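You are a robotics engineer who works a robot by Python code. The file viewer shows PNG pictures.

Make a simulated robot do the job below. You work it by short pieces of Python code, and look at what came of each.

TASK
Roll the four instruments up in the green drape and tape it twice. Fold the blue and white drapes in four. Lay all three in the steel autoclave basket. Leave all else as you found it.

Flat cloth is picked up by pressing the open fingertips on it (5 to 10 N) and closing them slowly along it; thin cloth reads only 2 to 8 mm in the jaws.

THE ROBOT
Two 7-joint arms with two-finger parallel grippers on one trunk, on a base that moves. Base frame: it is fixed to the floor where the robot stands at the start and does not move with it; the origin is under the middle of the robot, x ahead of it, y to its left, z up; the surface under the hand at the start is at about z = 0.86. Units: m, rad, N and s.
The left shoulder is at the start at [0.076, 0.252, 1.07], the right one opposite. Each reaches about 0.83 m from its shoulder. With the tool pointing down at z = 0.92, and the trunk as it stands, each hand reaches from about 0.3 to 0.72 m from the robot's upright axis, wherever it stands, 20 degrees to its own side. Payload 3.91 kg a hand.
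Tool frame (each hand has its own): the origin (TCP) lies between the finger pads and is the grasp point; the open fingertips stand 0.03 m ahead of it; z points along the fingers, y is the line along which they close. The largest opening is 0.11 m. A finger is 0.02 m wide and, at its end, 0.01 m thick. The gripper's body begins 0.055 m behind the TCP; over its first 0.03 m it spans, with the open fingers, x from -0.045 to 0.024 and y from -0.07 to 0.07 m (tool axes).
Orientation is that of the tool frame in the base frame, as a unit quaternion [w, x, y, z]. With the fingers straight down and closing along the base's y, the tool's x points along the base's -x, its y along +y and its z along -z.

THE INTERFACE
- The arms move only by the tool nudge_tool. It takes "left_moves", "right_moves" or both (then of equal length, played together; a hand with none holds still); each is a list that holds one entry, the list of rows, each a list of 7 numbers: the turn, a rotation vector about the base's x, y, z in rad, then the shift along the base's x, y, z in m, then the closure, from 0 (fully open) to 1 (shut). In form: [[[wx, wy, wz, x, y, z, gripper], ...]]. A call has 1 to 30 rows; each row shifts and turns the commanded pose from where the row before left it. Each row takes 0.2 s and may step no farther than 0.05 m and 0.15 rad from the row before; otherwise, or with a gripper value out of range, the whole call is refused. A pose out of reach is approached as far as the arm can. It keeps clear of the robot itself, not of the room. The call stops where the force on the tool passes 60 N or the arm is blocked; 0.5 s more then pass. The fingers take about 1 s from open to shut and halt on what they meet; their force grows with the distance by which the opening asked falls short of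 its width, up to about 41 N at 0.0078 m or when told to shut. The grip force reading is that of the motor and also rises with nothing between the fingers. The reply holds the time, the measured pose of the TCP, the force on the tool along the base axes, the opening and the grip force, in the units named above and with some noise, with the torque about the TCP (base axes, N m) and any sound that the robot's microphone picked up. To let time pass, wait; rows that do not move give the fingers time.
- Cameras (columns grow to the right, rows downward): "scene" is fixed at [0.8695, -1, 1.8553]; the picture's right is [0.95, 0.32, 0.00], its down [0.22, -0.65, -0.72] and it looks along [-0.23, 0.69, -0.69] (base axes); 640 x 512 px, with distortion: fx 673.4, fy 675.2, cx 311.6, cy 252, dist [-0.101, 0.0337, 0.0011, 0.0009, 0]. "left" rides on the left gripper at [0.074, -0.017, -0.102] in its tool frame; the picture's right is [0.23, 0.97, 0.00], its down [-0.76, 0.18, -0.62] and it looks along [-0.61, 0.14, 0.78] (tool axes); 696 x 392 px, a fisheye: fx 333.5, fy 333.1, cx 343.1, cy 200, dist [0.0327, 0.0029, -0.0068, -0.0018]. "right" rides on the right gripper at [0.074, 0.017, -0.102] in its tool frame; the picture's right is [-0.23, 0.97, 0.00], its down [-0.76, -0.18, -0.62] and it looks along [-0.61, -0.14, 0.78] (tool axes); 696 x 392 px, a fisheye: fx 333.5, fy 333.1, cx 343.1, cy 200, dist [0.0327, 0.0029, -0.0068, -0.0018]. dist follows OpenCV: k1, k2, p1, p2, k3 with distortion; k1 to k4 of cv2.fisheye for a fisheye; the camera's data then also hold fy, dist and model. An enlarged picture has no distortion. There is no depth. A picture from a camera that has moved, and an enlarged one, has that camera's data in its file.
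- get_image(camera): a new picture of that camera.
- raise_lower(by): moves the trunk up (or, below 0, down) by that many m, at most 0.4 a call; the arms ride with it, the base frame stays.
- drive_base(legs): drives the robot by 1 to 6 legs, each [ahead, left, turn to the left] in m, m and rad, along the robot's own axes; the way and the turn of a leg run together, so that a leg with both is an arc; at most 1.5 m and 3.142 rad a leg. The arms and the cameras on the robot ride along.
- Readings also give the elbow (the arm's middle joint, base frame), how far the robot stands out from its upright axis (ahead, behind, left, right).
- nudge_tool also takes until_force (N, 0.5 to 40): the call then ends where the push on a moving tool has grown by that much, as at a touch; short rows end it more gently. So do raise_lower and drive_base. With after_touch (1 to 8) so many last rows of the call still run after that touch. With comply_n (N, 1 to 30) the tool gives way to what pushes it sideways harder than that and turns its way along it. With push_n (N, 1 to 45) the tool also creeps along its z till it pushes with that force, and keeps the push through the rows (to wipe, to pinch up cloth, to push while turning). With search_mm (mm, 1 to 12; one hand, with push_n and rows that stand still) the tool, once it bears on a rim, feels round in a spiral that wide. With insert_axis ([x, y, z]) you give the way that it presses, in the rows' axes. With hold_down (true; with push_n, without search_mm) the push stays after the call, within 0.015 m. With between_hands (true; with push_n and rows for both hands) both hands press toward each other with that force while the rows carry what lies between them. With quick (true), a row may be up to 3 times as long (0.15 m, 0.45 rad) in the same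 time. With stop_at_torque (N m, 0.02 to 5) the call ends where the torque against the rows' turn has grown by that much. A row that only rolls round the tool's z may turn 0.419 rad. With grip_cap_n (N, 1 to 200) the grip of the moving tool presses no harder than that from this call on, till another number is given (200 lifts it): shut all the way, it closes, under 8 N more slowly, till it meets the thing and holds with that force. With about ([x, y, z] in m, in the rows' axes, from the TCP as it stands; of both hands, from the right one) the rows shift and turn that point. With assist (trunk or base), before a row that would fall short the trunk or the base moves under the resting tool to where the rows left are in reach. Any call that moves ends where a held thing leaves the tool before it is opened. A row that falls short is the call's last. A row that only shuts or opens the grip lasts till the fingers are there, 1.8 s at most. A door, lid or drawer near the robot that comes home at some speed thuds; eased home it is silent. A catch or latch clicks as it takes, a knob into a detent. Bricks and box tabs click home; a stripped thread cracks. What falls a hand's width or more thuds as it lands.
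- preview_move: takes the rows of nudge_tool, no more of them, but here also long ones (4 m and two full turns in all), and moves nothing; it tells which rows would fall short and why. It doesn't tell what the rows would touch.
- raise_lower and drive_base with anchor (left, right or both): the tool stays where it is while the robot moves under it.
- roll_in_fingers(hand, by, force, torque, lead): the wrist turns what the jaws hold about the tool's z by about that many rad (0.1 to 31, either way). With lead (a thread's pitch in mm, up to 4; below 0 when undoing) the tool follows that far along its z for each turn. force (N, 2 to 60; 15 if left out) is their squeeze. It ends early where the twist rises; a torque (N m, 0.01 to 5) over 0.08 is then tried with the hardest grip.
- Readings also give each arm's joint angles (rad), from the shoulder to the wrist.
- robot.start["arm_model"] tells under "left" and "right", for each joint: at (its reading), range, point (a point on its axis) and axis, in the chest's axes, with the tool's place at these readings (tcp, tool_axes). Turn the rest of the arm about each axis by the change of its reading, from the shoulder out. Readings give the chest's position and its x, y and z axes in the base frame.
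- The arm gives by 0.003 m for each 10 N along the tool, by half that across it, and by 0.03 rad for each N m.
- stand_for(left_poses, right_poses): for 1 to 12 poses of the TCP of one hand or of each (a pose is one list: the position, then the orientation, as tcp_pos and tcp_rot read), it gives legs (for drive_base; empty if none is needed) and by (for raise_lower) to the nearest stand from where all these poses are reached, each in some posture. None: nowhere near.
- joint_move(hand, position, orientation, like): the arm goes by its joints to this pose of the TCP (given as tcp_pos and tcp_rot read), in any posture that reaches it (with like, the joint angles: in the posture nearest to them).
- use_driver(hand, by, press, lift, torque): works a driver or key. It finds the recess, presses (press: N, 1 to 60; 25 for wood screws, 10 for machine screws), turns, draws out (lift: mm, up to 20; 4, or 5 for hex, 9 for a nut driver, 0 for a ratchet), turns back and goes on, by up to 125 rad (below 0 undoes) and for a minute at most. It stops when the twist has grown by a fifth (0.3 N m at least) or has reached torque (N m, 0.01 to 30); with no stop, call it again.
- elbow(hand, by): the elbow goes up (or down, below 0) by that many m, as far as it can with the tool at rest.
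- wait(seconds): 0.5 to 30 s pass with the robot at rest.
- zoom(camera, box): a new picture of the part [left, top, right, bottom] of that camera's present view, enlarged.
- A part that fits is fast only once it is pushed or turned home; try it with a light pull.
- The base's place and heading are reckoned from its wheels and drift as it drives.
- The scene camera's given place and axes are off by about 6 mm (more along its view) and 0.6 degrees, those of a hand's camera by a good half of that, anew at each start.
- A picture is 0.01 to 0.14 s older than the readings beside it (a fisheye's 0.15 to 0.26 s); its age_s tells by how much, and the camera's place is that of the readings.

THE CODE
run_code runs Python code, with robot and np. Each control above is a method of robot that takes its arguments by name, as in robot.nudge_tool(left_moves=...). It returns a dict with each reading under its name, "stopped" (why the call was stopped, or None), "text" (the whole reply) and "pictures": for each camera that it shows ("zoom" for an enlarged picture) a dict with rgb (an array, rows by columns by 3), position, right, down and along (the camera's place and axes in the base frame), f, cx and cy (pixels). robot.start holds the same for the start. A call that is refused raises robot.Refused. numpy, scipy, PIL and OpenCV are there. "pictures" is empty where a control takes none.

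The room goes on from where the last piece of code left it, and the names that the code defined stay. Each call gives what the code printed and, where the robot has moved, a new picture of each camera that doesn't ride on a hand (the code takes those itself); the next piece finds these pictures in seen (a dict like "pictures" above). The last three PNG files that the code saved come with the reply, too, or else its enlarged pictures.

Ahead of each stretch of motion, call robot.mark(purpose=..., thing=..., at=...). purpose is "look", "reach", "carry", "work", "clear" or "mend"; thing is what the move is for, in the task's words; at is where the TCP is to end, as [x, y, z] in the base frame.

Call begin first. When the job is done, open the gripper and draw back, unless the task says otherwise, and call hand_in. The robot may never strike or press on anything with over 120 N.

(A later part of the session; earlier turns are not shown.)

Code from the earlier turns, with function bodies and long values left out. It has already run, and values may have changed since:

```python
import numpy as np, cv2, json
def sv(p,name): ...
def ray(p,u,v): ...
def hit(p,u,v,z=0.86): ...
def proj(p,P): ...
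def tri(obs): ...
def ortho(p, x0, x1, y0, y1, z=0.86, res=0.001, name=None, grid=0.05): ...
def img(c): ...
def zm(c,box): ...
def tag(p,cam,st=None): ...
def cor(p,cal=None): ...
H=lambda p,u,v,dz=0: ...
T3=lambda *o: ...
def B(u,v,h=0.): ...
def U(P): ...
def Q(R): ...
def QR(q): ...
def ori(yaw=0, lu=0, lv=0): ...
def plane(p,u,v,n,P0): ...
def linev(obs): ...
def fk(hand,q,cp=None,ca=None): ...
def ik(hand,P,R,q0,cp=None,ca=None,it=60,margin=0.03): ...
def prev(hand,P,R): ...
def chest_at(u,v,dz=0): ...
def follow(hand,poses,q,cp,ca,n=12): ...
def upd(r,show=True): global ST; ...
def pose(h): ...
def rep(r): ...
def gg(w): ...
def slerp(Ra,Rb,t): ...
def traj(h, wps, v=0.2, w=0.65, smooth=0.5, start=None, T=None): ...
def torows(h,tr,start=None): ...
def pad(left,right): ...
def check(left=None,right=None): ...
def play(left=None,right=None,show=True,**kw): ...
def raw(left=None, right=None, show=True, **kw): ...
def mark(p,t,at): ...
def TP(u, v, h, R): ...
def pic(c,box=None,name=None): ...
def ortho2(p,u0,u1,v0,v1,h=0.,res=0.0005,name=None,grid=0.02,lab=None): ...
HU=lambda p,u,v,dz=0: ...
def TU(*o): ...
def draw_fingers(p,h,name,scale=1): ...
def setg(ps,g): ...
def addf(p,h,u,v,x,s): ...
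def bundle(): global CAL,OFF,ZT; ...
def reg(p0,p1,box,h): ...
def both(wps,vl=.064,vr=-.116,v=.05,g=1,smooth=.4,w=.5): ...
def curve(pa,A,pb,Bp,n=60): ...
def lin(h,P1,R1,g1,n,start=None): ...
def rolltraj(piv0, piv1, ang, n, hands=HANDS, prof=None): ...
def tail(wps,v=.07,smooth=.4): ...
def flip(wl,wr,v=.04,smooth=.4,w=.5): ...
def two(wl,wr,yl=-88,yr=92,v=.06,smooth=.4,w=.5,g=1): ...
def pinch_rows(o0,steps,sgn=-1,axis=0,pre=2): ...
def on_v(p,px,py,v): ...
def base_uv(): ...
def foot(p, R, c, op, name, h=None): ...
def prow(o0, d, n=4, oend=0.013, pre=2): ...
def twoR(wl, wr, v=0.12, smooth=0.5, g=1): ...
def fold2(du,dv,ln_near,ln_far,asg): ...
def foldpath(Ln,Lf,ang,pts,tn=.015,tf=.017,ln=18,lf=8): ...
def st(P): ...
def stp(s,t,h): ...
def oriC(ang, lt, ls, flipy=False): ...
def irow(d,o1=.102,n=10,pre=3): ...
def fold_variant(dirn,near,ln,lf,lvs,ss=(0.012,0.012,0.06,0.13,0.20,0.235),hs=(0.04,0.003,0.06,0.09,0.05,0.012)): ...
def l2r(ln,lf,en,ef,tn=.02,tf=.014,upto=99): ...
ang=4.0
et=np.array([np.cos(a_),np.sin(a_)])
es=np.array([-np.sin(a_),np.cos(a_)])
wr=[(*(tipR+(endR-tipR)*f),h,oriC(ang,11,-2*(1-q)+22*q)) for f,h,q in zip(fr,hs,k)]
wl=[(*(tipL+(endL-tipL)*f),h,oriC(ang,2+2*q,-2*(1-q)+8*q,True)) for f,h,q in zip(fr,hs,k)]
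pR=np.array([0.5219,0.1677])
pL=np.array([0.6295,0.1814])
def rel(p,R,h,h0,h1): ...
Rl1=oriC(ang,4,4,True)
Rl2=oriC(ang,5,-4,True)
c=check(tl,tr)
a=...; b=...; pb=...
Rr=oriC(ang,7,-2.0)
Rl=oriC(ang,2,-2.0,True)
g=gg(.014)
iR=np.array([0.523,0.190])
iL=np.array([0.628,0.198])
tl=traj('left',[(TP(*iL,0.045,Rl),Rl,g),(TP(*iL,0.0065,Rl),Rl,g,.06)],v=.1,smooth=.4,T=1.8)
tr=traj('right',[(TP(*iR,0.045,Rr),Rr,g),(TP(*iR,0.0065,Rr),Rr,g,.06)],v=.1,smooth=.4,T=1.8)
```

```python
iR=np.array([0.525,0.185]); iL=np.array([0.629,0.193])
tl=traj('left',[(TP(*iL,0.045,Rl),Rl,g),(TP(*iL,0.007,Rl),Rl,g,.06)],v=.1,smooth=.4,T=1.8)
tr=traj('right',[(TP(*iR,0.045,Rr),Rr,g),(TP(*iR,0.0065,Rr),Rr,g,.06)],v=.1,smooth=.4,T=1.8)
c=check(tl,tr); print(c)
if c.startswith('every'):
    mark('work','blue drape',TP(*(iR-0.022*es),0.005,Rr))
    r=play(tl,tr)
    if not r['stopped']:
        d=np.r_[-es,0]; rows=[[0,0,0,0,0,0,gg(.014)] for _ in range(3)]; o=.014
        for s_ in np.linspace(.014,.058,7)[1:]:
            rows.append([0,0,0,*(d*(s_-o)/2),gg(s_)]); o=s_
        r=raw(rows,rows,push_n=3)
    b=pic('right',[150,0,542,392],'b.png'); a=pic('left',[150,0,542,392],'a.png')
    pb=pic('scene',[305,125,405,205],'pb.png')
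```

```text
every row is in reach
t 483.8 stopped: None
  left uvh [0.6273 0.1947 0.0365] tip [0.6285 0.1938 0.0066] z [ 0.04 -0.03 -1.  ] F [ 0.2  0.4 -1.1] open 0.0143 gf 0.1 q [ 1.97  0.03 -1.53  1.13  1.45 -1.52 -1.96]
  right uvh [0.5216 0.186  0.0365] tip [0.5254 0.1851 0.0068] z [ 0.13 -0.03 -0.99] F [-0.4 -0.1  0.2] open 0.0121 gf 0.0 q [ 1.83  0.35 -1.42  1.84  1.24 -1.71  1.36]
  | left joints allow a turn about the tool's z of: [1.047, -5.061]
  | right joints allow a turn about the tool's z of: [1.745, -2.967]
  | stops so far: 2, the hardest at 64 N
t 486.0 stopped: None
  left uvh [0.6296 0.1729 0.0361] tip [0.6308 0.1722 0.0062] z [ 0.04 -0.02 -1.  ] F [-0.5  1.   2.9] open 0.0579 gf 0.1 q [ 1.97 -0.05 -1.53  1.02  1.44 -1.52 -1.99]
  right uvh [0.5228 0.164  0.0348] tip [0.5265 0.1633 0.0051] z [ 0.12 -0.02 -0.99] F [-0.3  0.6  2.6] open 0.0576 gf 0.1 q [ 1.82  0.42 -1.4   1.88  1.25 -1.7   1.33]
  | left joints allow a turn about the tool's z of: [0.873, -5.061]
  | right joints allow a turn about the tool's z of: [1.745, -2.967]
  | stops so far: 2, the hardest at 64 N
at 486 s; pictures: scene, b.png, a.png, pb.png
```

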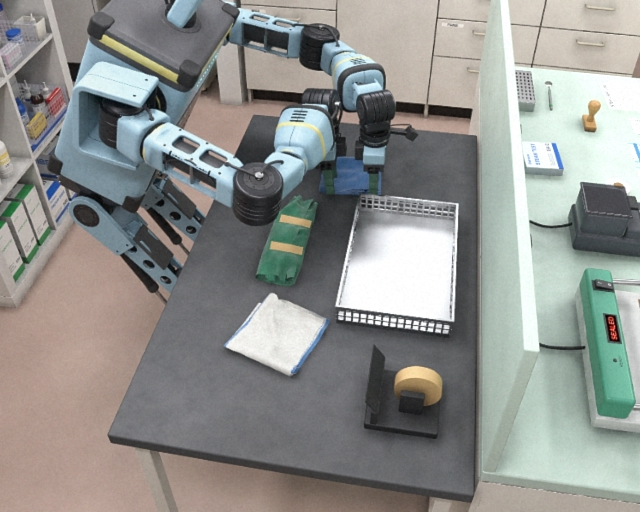

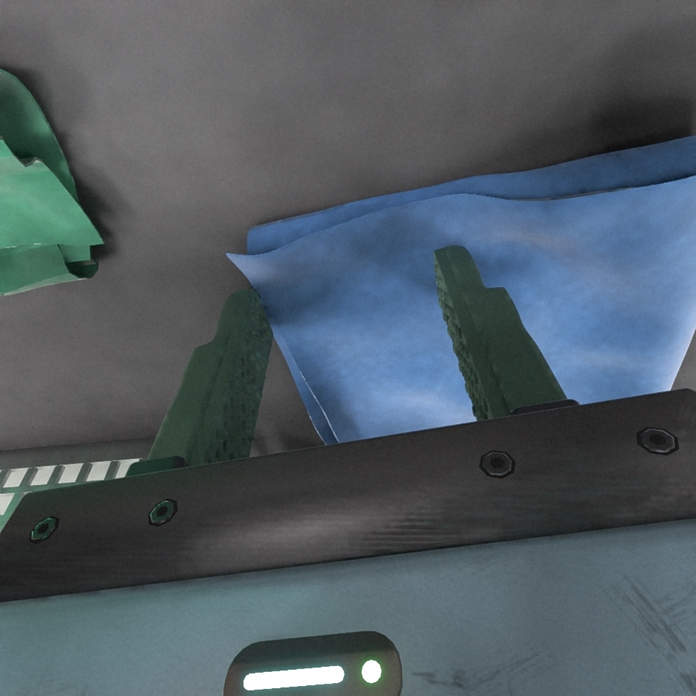

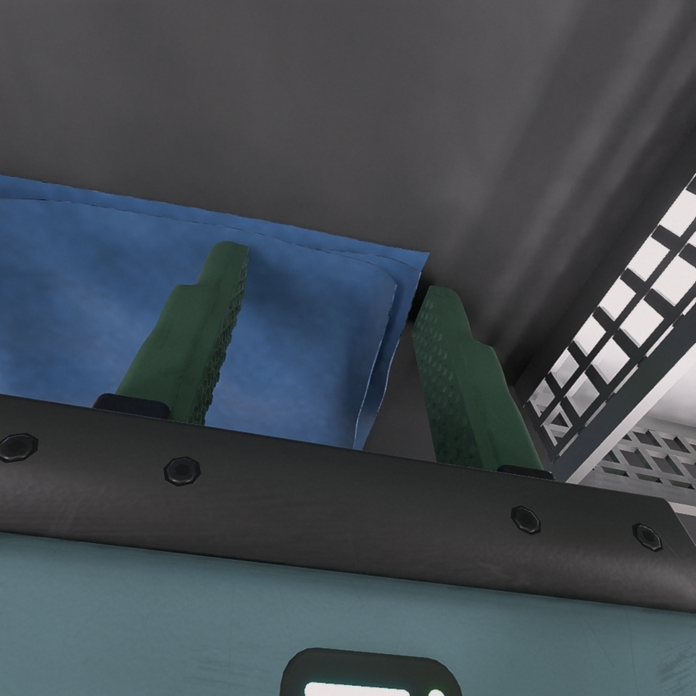

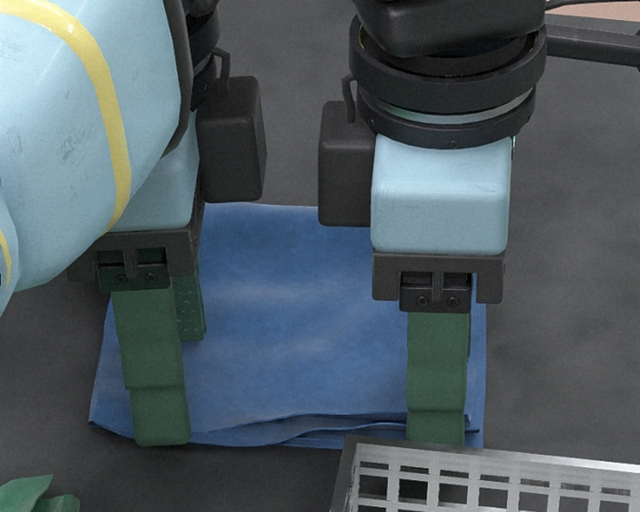

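```python
Rl=oriC(4.5,1,-4.0,True); g=gg(.04)
cL=np.array([0.565,0.290])-0.016*es
Pl,Rl0=pose('left'); Pr,Rr0=pose('right')
Rr=ori(71.5,4)
tl=traj('left',[(Pl+[0,0,.04],Rl0,None,.1),(TP(0.59,0.255,0.06,Rl),Rl,g),(TP(*cL,0.05,Rl),Rl,g),(TP(*cL,0.032,Rl),Rl,g,.06)],v=.1,T=2.6)
tr=traj('right',[(Pr+[0,0,.045],Rr0,None,.12),(TP(0.48,0.11,0.10,ori(25,5)),ori(25,5),g),(TP(0.40,0.03,0.12,Rr),Rr,g)],v=.18,T=2.6)
c=check(tl,tr); print(len(tl),len(tr),c)
if c.startswith('every'):
    mark('reach','blue drape',TP(*cL,0.005,Rl))
    r=play(tl,tr)
    a=pic('left',[150,0,542,392],'a.png'); foot(a,Rl,(*cL,0.004),0.04,'a.png')
    pb=pic('scene',[305,125,405,205],'pb.png')
```

```text
13 14 every row is in reach
t 489.2 stopped: None
  left uvh [0.5659 0.2753 0.0602] tip [0.5664 0.273  0.0303] z [ 0.02 -0.08 -1.  ] F [-0.2  0.6 -0.9] open 0.0407 gf 0.0 q [ 1.96  0.37 -1.47  1.64  1.48 -1.56 -1.79]
  right uvh [0.3991 0.0297 0.1485] tip [0.4013 0.0296 0.1186] z [ 0.08 -0.   -1.  ] F [-0.2 -0.3 -0.2] open 0.0396 gf 0.1 q [ 2.06  0.92 -1.26  2.43  1.72 -1.77  0.25]
  | left joints allow a turn about the tool's z of: [1.222, -4.887]
  | right joints allow a turn about the tool's z of: [2.793, -3.142]
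  | stops so far: 2, the hardest at 64 N
at 489 s; pictures: scene, a.png, pb.png
```

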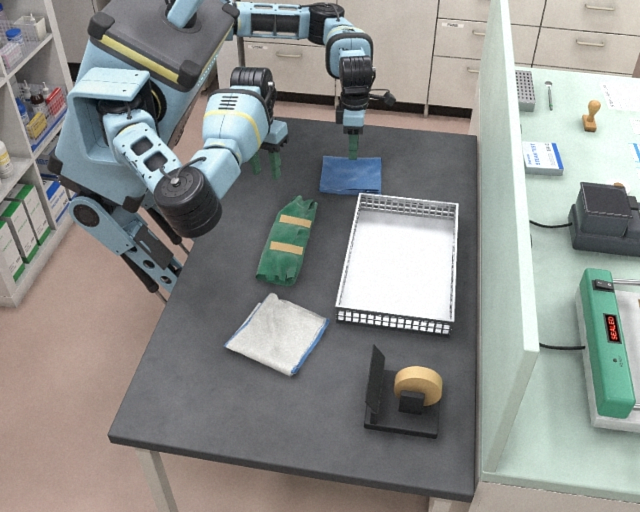

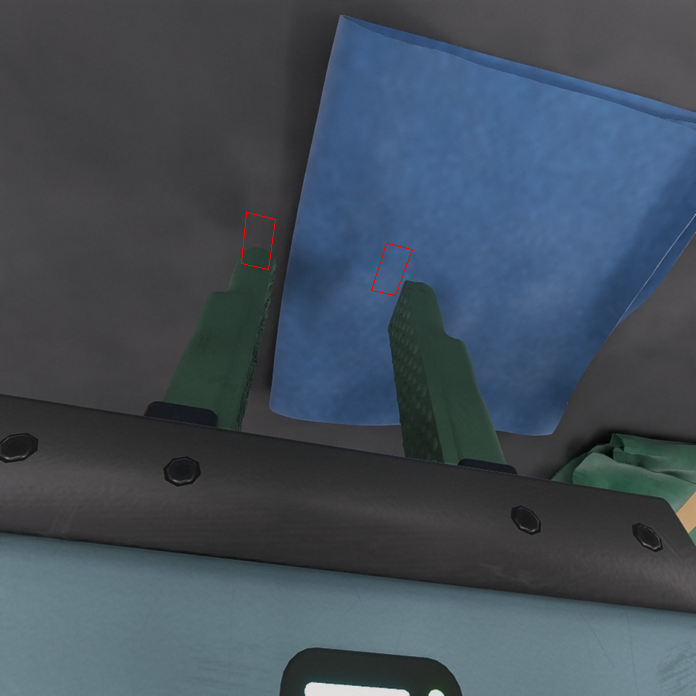

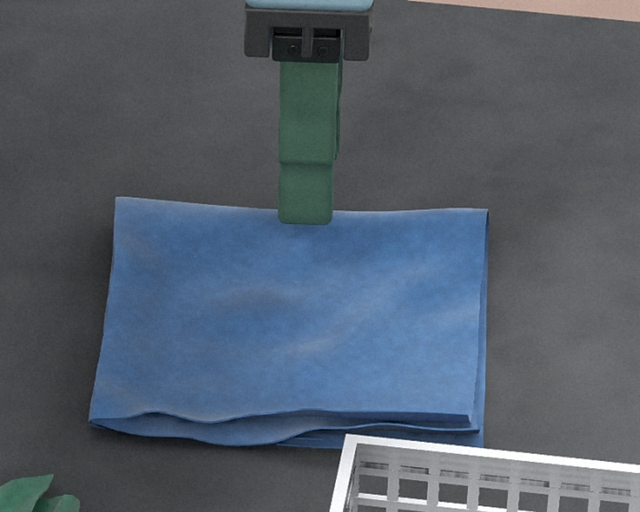

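```python
cL2=cL-0.001*es
r=play(traj('left',[(TP(*cL2,0.006,Rl),Rl,g)],v=.05,smooth=.3),None)
mark('reach','blue drape',TP(*(cL2+0.018*es),0.004,Rl))
r=raw(prow(.04,np.r_[es,0],n=5,pre=3),None,push_n=7,grip_cap_n=31)
a=pic('left',[200,30,490,320],'a.png')
pb=pic('scene',[305,120,405,200],'pb.png')
```

```text
t 490.4 stopped: None
  left uvh [0.5651 0.2757 0.036 ] tip [0.5659 0.2735 0.0061] z [ 0.03 -0.07 -1.  ] F [-0.2  0.2 -1.2] open 0.0407 gf 0.1 q [ 1.92  0.37 -1.49  1.64  1.44 -1.53 -1.79]
  right uvh [0.3992 0.0299 0.1485] tip [0.4015 0.0299 0.1186] z [ 0.08 -0.   -1.  ] F [-0.2 -0.2 -0.2] open 0.0396 gf 0.1 q [ 2.06  0.92 -1.26  2.43  1.72 -1.77  0.26]
  | left joints allow a turn about the tool's z of: [1.222, -4.887]
  | stops so far: 2, the hardest at 64 N
t 493.3 stopped: None
  left uvh [0.5639 0.2917 0.0383] tip [0.5649 0.2893 0.0084] z [ 0.03 -0.08 -1.  ] F [-0.6 -1.7 11.7] open 0.0022 gf 40.5 q [ 1.92  0.42 -1.48  1.68  1.43 -1.52 -1.8 ]
  right uvh [0.3981 0.0297 0.149 ] tip [0.4004 0.0297 0.1191] z [ 0.08 -0.   -1.  ] F [-0.2 -0.3  0. ] open 0.0396 gf 0.0 q [ 2.06  0.92 -1.26  2.43  1.72 -1.77  0.26]
  | left joints allow a turn about the tool's z of: [1.222, -4.887]
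  | stops so far: 2, the hardest at 64 N
at 493 s; pictures: scene, a.png, pb.png
```

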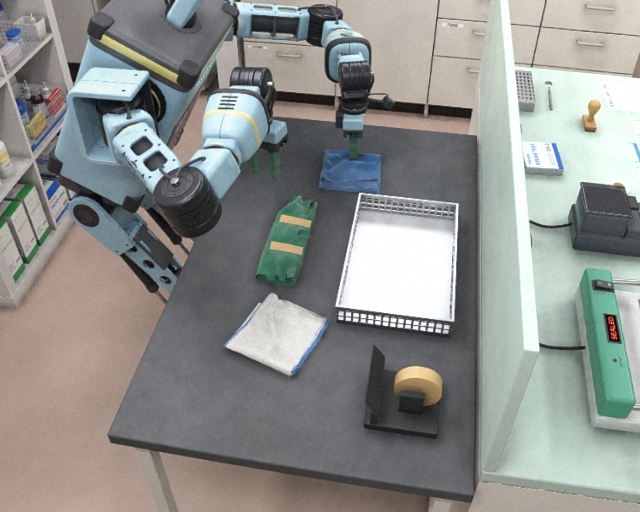

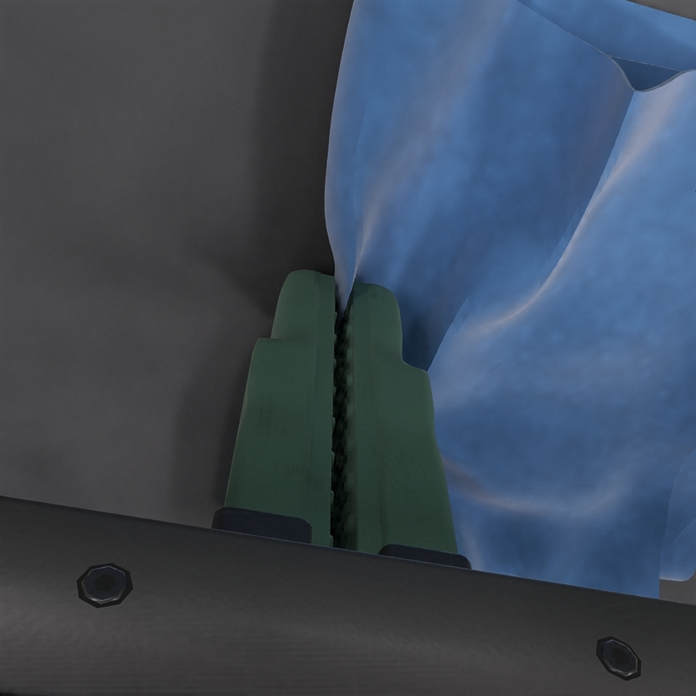

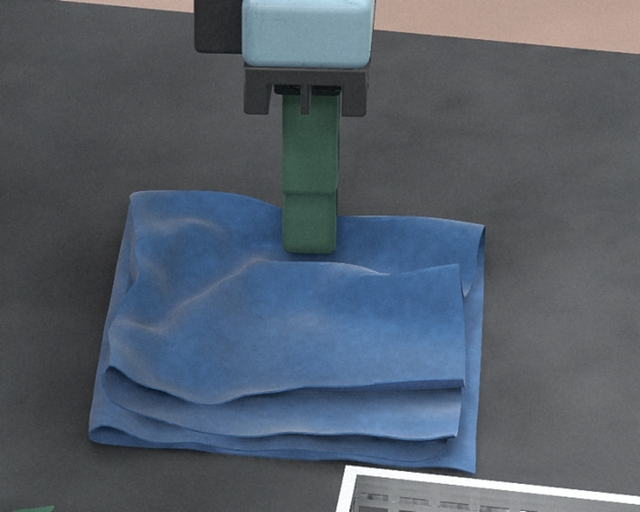

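```python
mark('mend','blue drape',TP(*cL2,0.005,Rl))
d=np.r_[-es,0]; rows=[]; o=.002
for s_ in np.linspace(.014,.042,6):
    rows.append([0,0,0,*(d*(s_-o)/2),gg(s_)]); o=s_
rows.append([0,0,0,0,0,0,gg(.042)])
r=raw(rows,None,push_n=3)
a=pic('left',[150,0,542,392],'a.png')
pb=pic('scene',[305,120,405,200],'pb.png')
```

```text
t 495.0 stopped: None
  left uvh [0.5656 0.2747 0.0341] tip [0.5663 0.2728 0.0042] z [ 0.03 -0.06 -1.  ] F [-0.7  2.8  1.6] open 0.0425 gf 1.3 q [ 1.92  0.36 -1.49  1.64  1.43 -1.54 -1.78]
  right uvh [0.3986 0.0299 0.1489] tip [0.4009 0.0299 0.119 ] z [ 0.08 -0.   -1.  ] F [-0.4 -0.2  0. ] open 0.0396 gf 0.2 q [ 2.06  0.92 -1.26  2.43  1.72 -1.77  0.26]
  | left joints allow a turn about the tool's z of: [1.222, -4.887]
  | stops so far: 2, the hardest at 64 N
at 495 s; pictures: scene, a.png, pb.png
```

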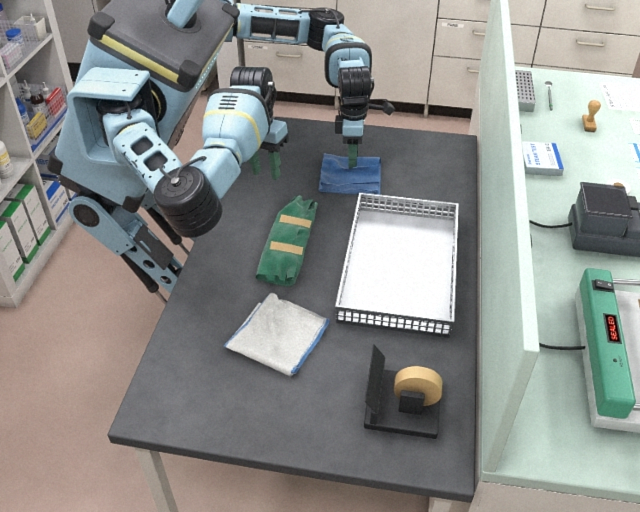

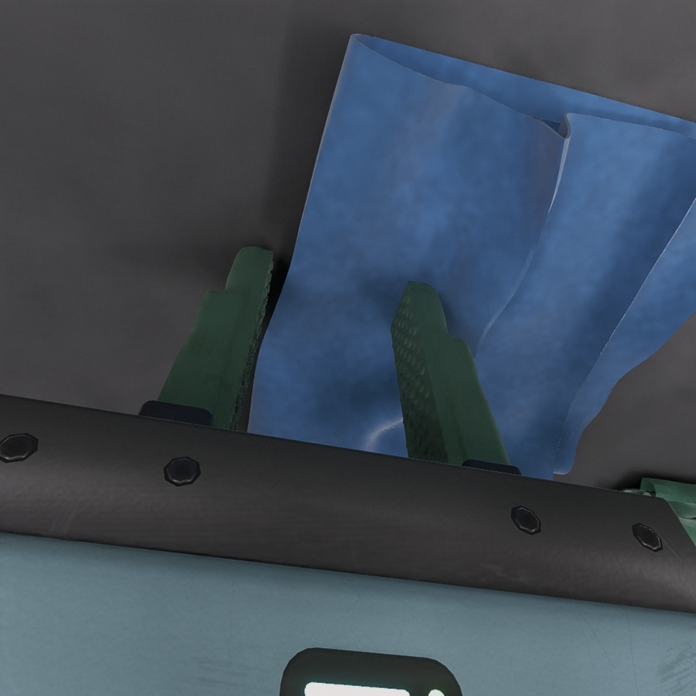

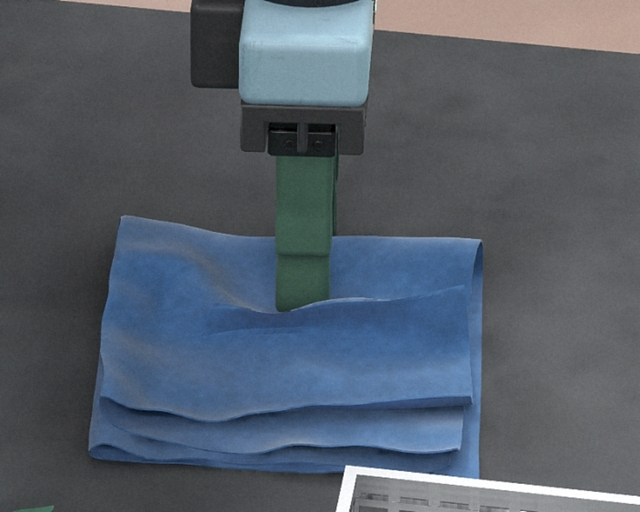

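```python
b=pic('right',None,'b.png')
a=pic('left',[400,40,660,300],'a.png')
pb=pic('scene',[340,145,395,189],'pb.png')
```

```text
at 495 s; pictures: b.png, a.png, pb.png
```

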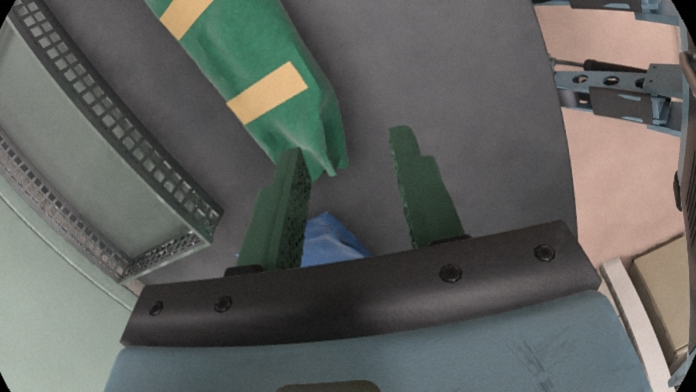

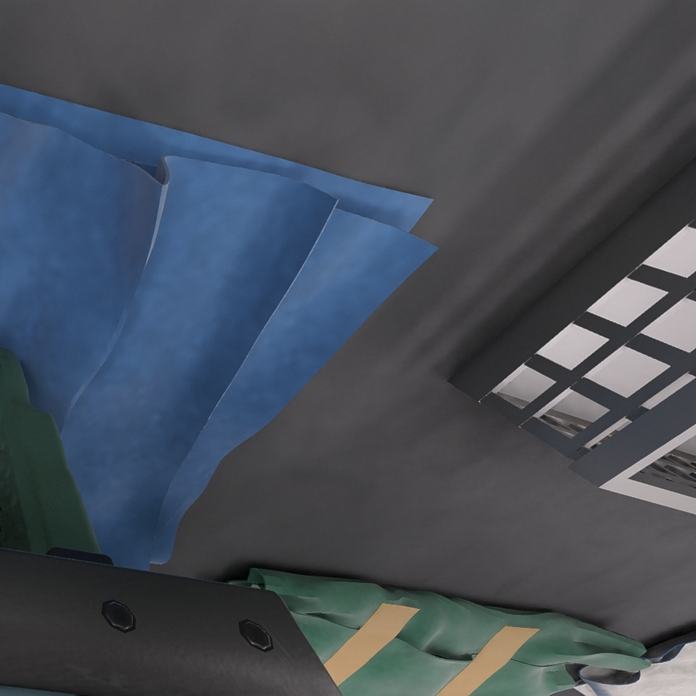

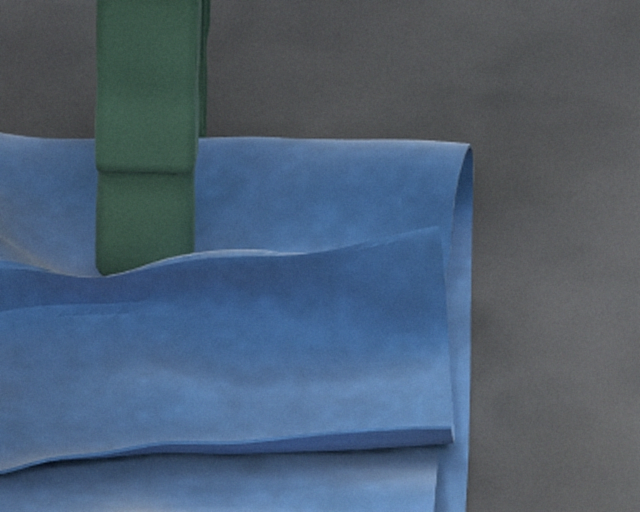

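```python
print('pleat top',TU((a,165,157),(pb,438,228)))
print('top hem corner',TU((a,337,200),(pb,453,428)))
print('layer2 corner',HU(a,438,247,.008),'bottom corner',HU(a,434,199,.001))
print('pleat mid',HU(a,115,340,.016),HU(a,65,425,.010))
print('top hem mid',HU(a,240,370,.014),HU(a,180,465,.014))
print('layer2 hem mid',HU(a,290,400,.008),HU(a,222,460,.008))
```

```text
pleat top (array([0.6316, 0.2407, 0.0249]), array([0.0031, 0.0031]))
top hem corner (array([0.6383, 0.189 , 0.0119]), array([0.0004, 0.0004]))
layer2 corner [0.6376 0.1499 0.008 ] bottom corner [0.6466 0.1541 0.001 ]
pleat mid [0.5936 0.223  0.016 ] [0.5612 0.2183 0.01  ]
top hem mid [0.5944 0.1816 0.014 ] [0.5588 0.1761 0.014 ]
layer2 hem mid [0.5874 0.1522 0.008 ] [0.5606 0.1569 0.008 ]
at 495 s; pictures: none, as the robot has not moved
```

```python
Rl0=Rl; Rl=oriC(4.5,1,-0.7,True); g=gg(.058); cI=np.array([0.582,0.229])
tl=traj('left',[(TP(0.566,0.274,0.036,Rl0),Rl0,gg(.042),.08),(TP(*cI,0.036,Rl),Rl,g),(TP(*cI,0.0065,Rl),Rl,g,.06)],v=.08,smooth=.3)
c=check(tl,None); print(len(tl),c)
if c.startswith('every'):
    mark('mend','blue drape',TP(*(cI-0.018*es),0.005,Rl))
    r=play(tl,None)
    a=pic('left',[150,0,542,392],'a0.png')
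    d=np.r_[-es,0]; rows=[[0,0,0,0,0,0,g] for _ in range(3)]; o=.058
    for s_ in np.linspace(.058,.095,7)[1:]:
        rows.append([0,0,0,*(d*(s_-o)/2),gg(s_)]); o=s_
    rows.append([0,0,0,0,0,0,gg(.095)])
    r=raw(rows,None,push_n=3)
    a=pic('left',[150,0,542,392],'a.png')
    pb=pic('scene',[305,120,405,200],'pb.png')
```

```text
10 every row is in reach
t 497.6 stopped: None
  left uvh [0.5811 0.2281 0.0356] tip [0.5816 0.2274 0.0056] z [ 0.02 -0.02 -1.  ] F [-0.5  0.1  0. ] open 0.0583 gf 0.0 q [ 1.93  0.18 -1.49  1.44  1.42 -1.58 -1.81]
  right uvh [0.3987 0.03   0.1489] tip [0.401  0.0299 0.119 ] z [ 0.08 -0.   -1.  ] F [-0.4 -0.2 -0.1] open 0.0396 gf 0.0 q [ 2.06  0.92 -1.26  2.43  1.72 -1.77  0.26]
  | left joints allow a turn about the tool's z of: [1.047, -4.887]
  | stops so far: 2, the hardest at 64 N
t 499.7 stopped: None
  left uvh [0.5829 0.2106 0.0352] tip [0.5834 0.2102 0.0052] z [ 0.02 -0.01 -1.  ] F [-0.4  1.5  3.8] open 0.0955 gf 0.6 q [ 1.93  0.13 -1.49  1.38  1.41 -1.58 -1.81]
  right uvh [0.3984 0.0301 0.1489] tip [0.4008 0.0301 0.119 ] z [ 0.08 -0.   -1.  ] F [-0.4 -0.4  0. ] open 0.0396 gf 0.0 q [ 2.06  0.92 -1.26  2.43  1.72 -1.77  0.26]
  | left joints allow a turn about the tool's z of: [1.047, -4.887]
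  | stops so far: 2, the hardest at 64 N
at 500 s; pictures: scene, a0.png, a.png, pb.png
```

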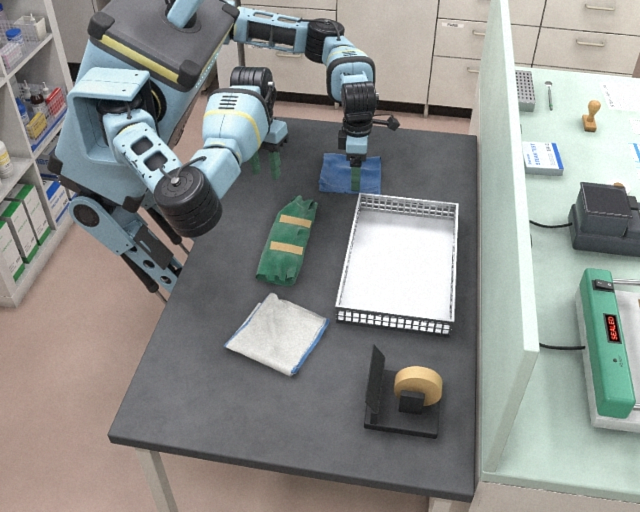

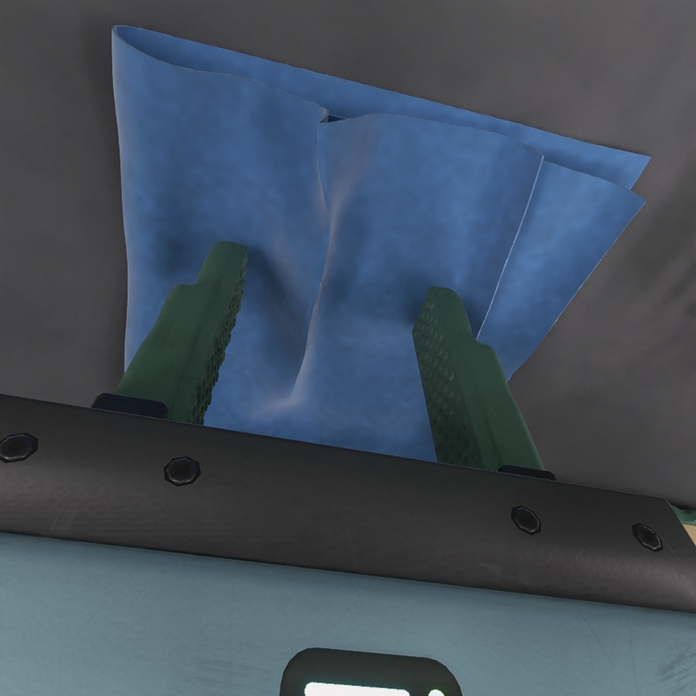

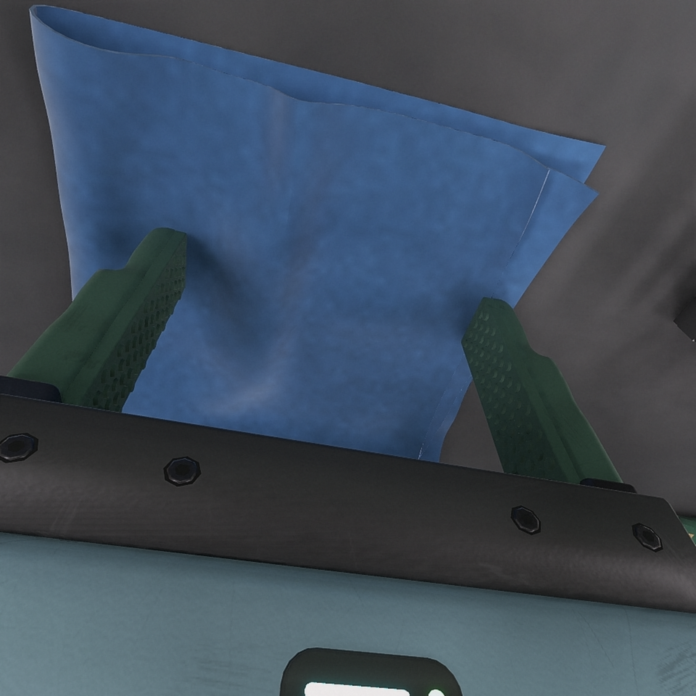

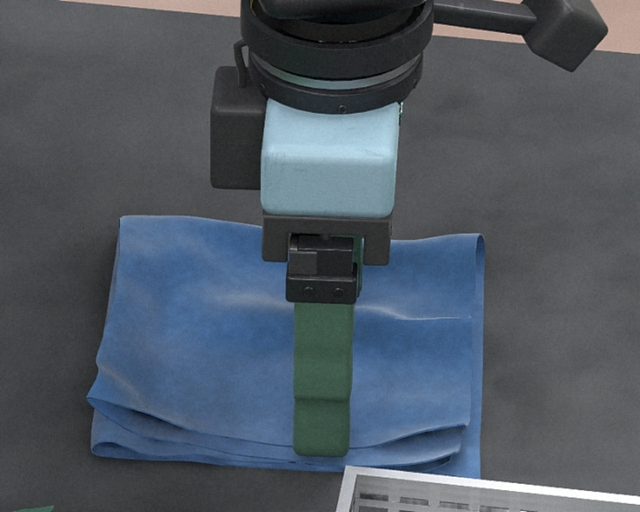

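```python
print('crease',HU(a,71,290,.007),HU(a,45,100,.007),HU(a,30,10,.007),HU(pb,120,218,.008))
print('hems: top',HU(a,549,169,.01),'l2',HU(a,598,192,.008),'bottom',HU(a,605,146,.001))
cp=HU(a,71,290,.007)[:2]; cp=cp+et*(0.563-cp[0]); print(cp)
Rl0=Rl; Rl=oriC(4.5,1,-4.5,True); g=gg(.042); cL=cp-0.0155*es
tl=traj('left',[(TP(0.5834,0.2102,0.03,Rl0),Rl0,gg(.095),.08),(TP(*cL,0.036,Rl),Rl,g),(TP(*cL,0.026,Rl),Rl,g,.04)],v=.08,smooth=.4)
c=check(tl,None); print(len(tl),c)
if c.startswith('every'):
    mark('reach','blue drape',TP(*cL,0.005,Rl))
    r=play(tl,None)
    a=pic('left',[150,0,542,392],'a.png'); foot(a,Rl,(*cL,0.004),0.042,'a.png')
    pb=pic('scene',[305,120,405,200],'pb.png')
```

```text
crease [0.5612 0.2895 0.007 ] [0.6154 0.2937 0.007 ] [0.6333 0.2956 0.007 ] [0.4862 0.2886 0.008 ]
hems: top [0.6391 0.1676 0.01  ] l2 [0.6376 0.1502 0.008 ] bottom [0.6478 0.1518 0.001 ]
[0.563  0.2897]
10 every row is in reach
t 502.0 stopped: None
  left uvh [0.5627 0.2761 0.0544] tip [0.5636 0.2738 0.0245] z [ 0.03 -0.08 -1.  ] F [-0.3  0.3 -1.2] open 0.0422 gf 0.0 q [ 1.91  0.37 -1.43  1.66  1.43 -1.59 -1.78]
  right uvh [0.3987 0.03   0.1488] tip [0.401  0.0299 0.1189] z [ 0.08 -0.   -1.  ] F [-0.3 -0.4  0. ] open 0.0396 gf 0.1 q [ 2.06  0.92 -1.26  2.43  1.72 -1.77  0.26]
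  | left joints allow a turn about the tool's z of: [1.222, -4.887]
  | stops so far: 2, the hardest at 64 N
at 502 s; pictures: scene, a.png, pb.png
```

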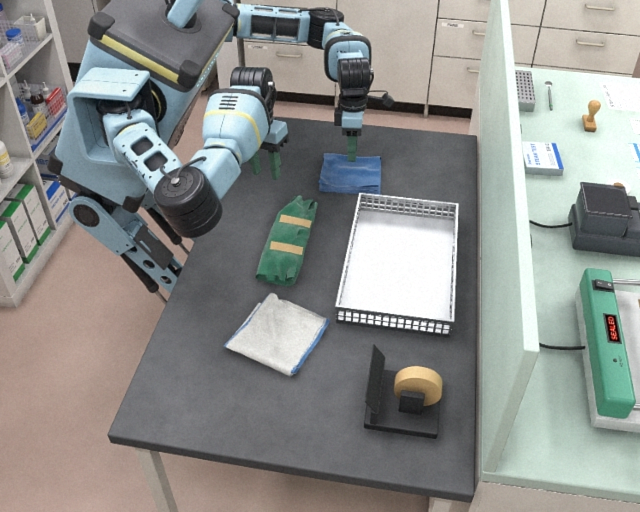

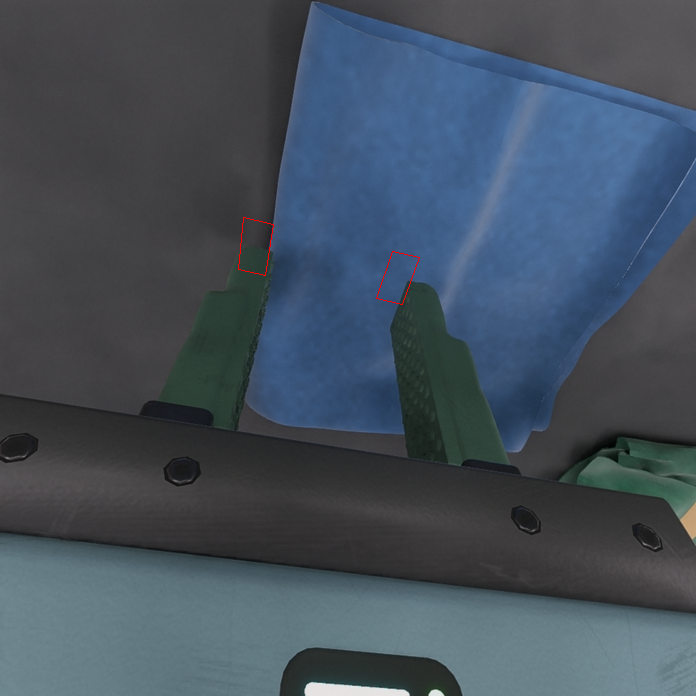

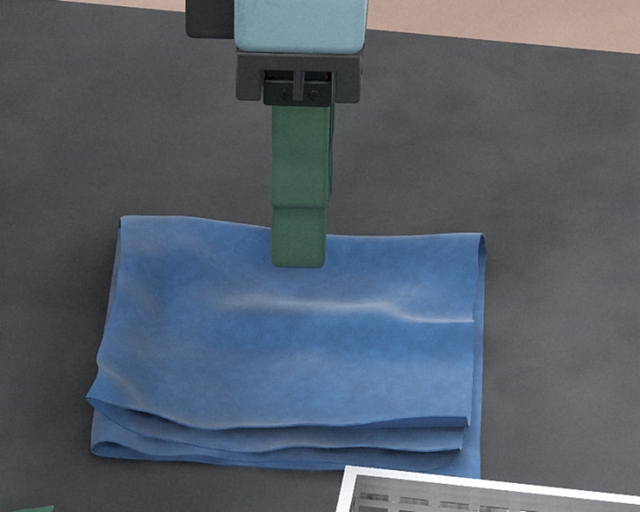

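```python
cL2=cL+0.0045*es
r=play(traj('left',[(TP(*cL2,0.02,Rl),Rl,g),(TP(*cL2,0.005,Rl),Rl,g)],v=.04,smooth=.3),None)
a=pic('left',[200,30,490,320],'a0.png')
mark('reach','blue drape',TP(*(cL2-0.019*es),0.004,Rl))
r=raw(prow(.042,np.r_[-es,0],n=6,pre=3),None,push_n=7,grip_cap_n=30)
a=pic('left',[200,30,490,320],'a.png')
pb=pic('scene',[305,120,405,200],'pb.png')
```

```text
t 503.3 stopped: None
  left uvh [0.5639 0.2807 0.0353] tip [0.5644 0.2783 0.0054] z [ 0.02 -0.08 -1.  ] F [-0.3  0.5 -1. ] open 0.0422 gf 0.0 q [ 1.89  0.38 -1.46  1.66  1.42 -1.55 -1.8 ]
  right uvh [0.3987 0.03   0.1488] tip [0.401  0.0299 0.1189] z [ 0.08 -0.   -1.  ] F [-0.4 -0.5 -0.1] open 0.0396 gf 0.1 q [ 2.06  0.92 -1.26  2.43  1.72 -1.77  0.26]
  | left joints allow a turn about the tool's z of: [1.222, -4.887]
  | stops so far: 2, the hardest at 64 N
t 506.3 stopped: None
  left uvh [0.5643 0.2602 0.0331] tip [0.565  0.2576 0.0033] z [ 0.02 -0.09 -1.  ] F [0.2 2.6 7.1] open 0.0088 gf 25.3 q [ 1.88  0.33 -1.46  1.62  1.4  -1.54 -1.78]
  right uvh [0.3982 0.0302 0.1489] tip [0.4006 0.0301 0.119 ] z [ 0.08 -0.   -1.  ] F [-0.4 -0.4  0. ] open 0.0396 gf 0.0 q [ 2.06  0.92 -1.26  2.43  1.72 -1.77  0.26]
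  | left joints allow a turn about the tool's z of: [1.222, -4.887]
  | stops so far: 2, the hardest at 64 N
at 506 s; pictures: scene, a0.png, a.png, pb.png
```

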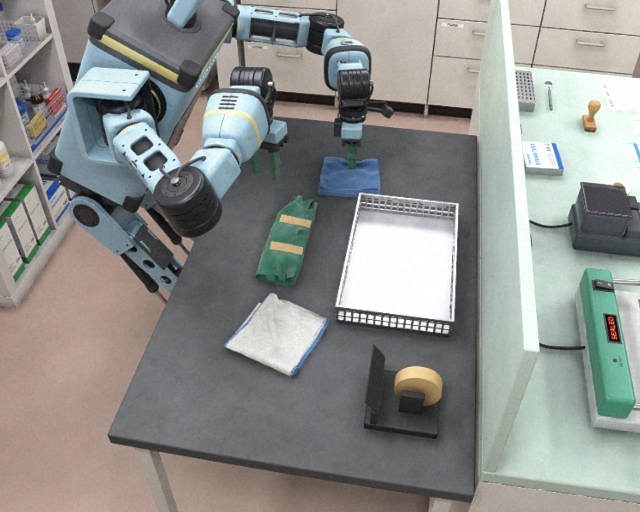

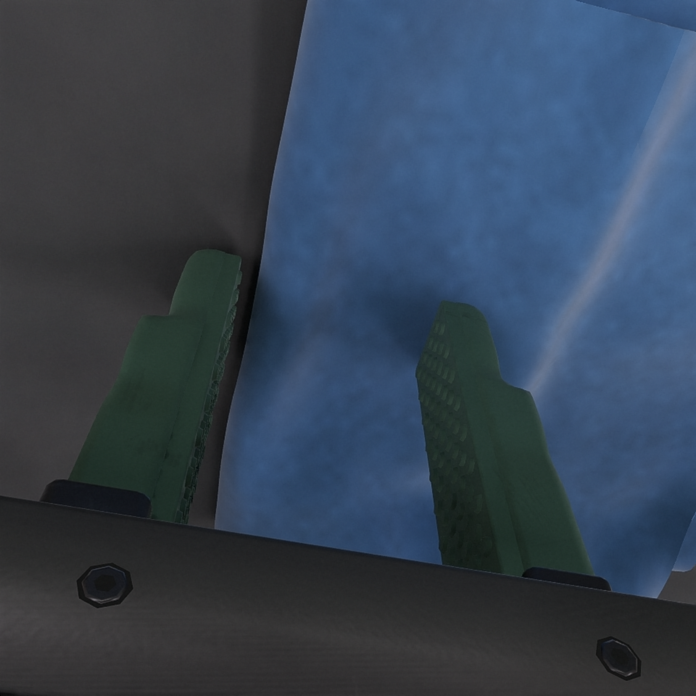

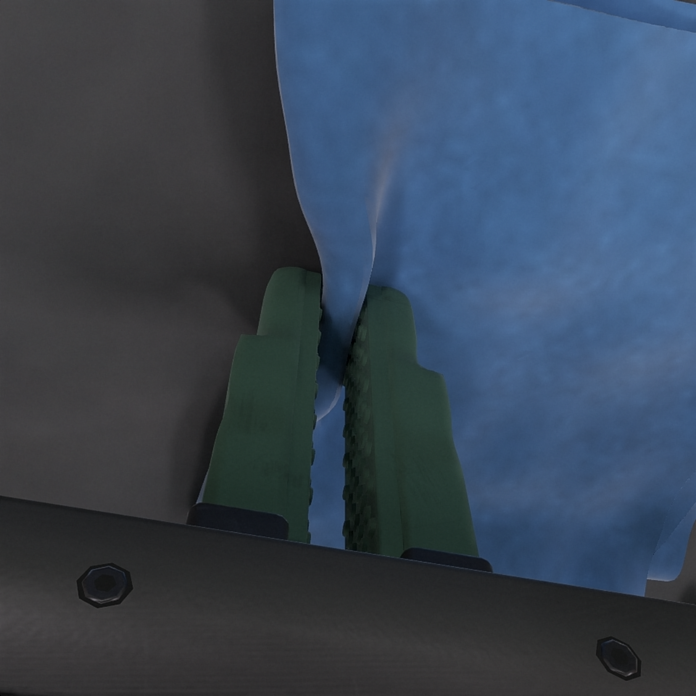

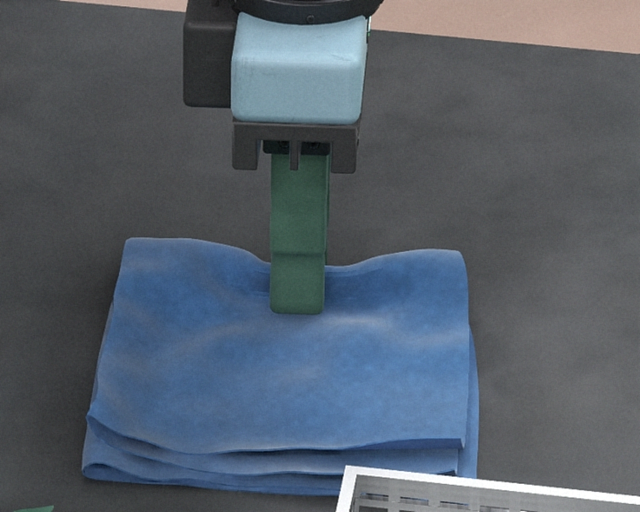

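```python
Rl1=oriC(8,2,-6,True)
tl=traj('left',[(TP(0.566,0.252,0.04,Rl),Rl,1,.06),(TP(0.568,0.245,0.10,Rl1),Rl1,1)],v=.09,smooth=.4)
c=check(tl,None); print(len(tl),c)
if c.startswith('every'):
    mark('carry','blue drape',TP(0.568,0.245,0.10,Rl1))
    r=play(tl,None)
    a=pic('left',[150,0,542,392],'a.png')
    b=pic('right',[200,130,440,370],'b.png')
    pb=pic('scene',[300,100,410,188],'pb.png')
```

```text
9 every row is in reach
t 508.5 stopped: None
  left uvh [0.5673 0.248  0.1261] tip [0.5686 0.2452 0.0963] z [ 0.04 -0.09 -0.99] F [-0.3  0.9 -1.4] open 0.0086 gf 24.7 q [ 2.01  0.29 -1.35  1.59  1.51 -1.68 -1.7 ]
  right uvh [0.3987 0.03   0.1488] tip [0.401  0.0299 0.1189] z [ 0.08 -0.   -1.  ] F [-0.5 -0.3 -0.1] open 0.0396 gf 0.0 q [ 2.06  0.92 -1.26  2.43  1.72 -1.77  0.26]
  | left joints allow a turn about the tool's z of: [1.222, -4.712]
  | stops so far: 2, the hardest at 64 N
at 508 s; pictures: scene, a.png, b.png, pb.png
```

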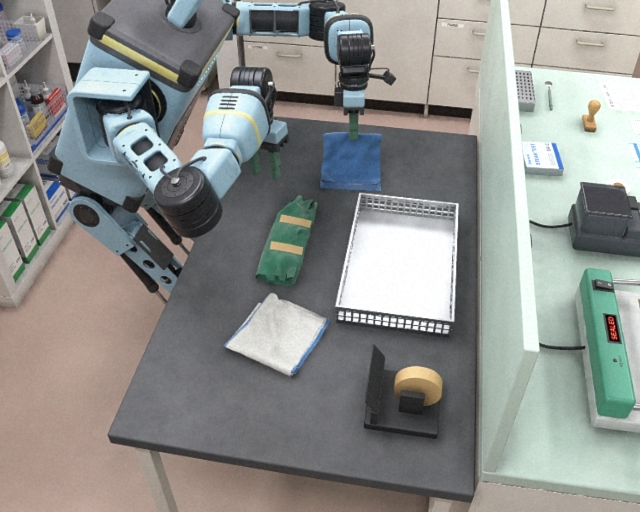

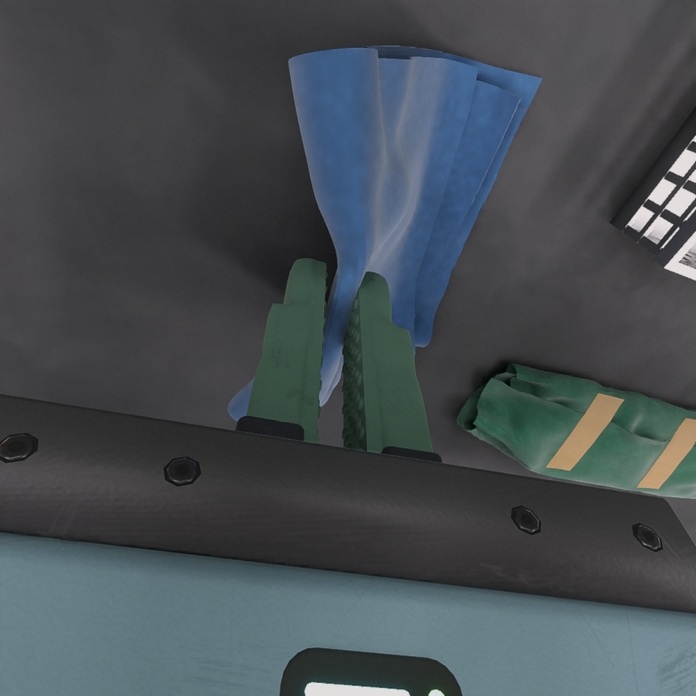

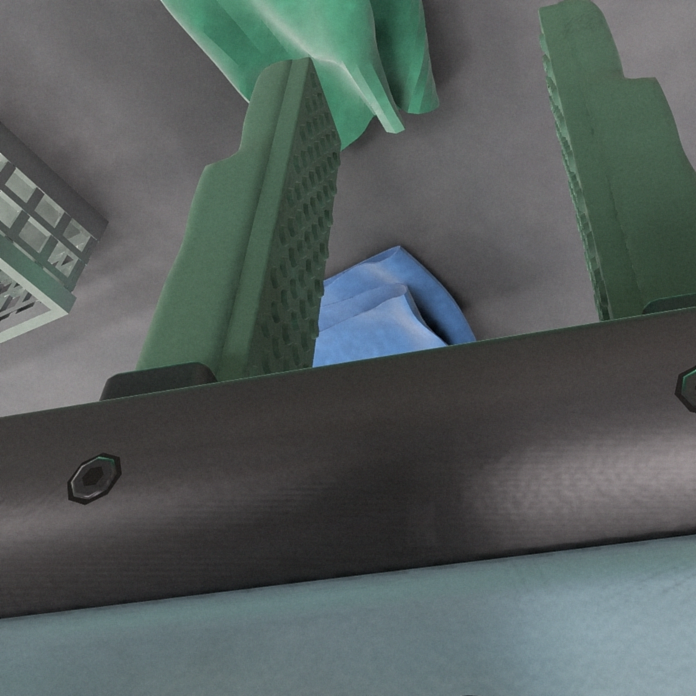

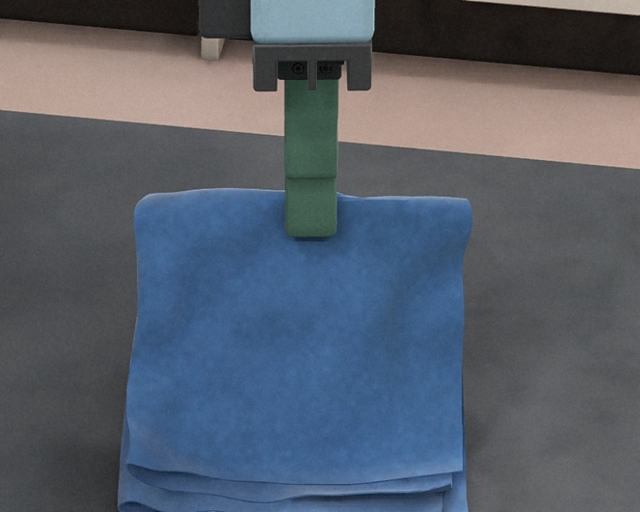

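```python
Rl2=ori(-90,14)
tl=traj('left',[(TP(0.59,0.265,0.17,ori(-150,6)),ori(-150,6),1),(TP(0.68,0.328,0.195,Rl2),Rl2,1)],v=.12,w=.55,smooth=.5)
c=check(tl,None); print(len(tl),c)
if c.startswith('every'):
    mark('carry','blue drape',TP(0.715,0.005,0.195,Rl2))
    r=play(tl,None)
    if not r['stopped']:
        r=upd(robot.drive_base(legs=[[0.037,-0.323,0.004]])); print(base_uv())
    a=pic('left',None,'a.png'); b=pic('right',None,'b.png')
    pb=pic('scene',[320,100,480,228],'pb.png')
```

```text
16 every row is in reach
t 512.1 stopped: None
  left uvh [0.6734 0.328  0.2244] tip [0.6807 0.3282 0.1953] z [ 0.24  0.01 -0.97] F [-0.9  0.2 -1.2] open 0.0084 gf 23.7 q [ 2.25  0.32 -1.4   1.29  1.47 -1.7  -0.6 ]
  right uvh [0.3987 0.03   0.1488] tip [0.401  0.0299 0.1189] z [ 0.08 -0.   -1.  ] F [-0.4 -0.6 -0.2] open 0.0396 gf 0.1 q [ 2.06  0.92 -1.26  2.43  1.72 -1.77  0.26]
  | left joints allow a turn about the tool's z of: [2.269, -3.665]
  | stops so far: 2, the hardest at 64 N
t 515.6 stopped: None
  left uvh [0.7068 0.0238 0.2246] tip [0.7141 0.024  0.1955] z [ 0.24  0.01 -0.97] F [-0.2  0.5 -0.8] open 0.0084 gf 24.6 q [ 2.25  0.32 -1.4   1.29  1.47 -1.7  -0.6 ]
  right uvh [ 0.4347 -0.2762  0.1488] tip [ 0.437  -0.2763  0.1189] z [ 0.08 -0.   -1.  ] F [-0.5 -0.3  0. ] open 0.0396 gf 0.1 q [ 2.06  0.92 -1.26  2.43  1.72 -1.77  0.26]
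  | stops so far: 2, the hardest at 64 N
(np.float64(0.08818525030922963), np.float64(-0.07365464287322485), np.float64(0.007888029396935892))
at 516 s; pictures: scene, a.png, b.png, pb.png
```

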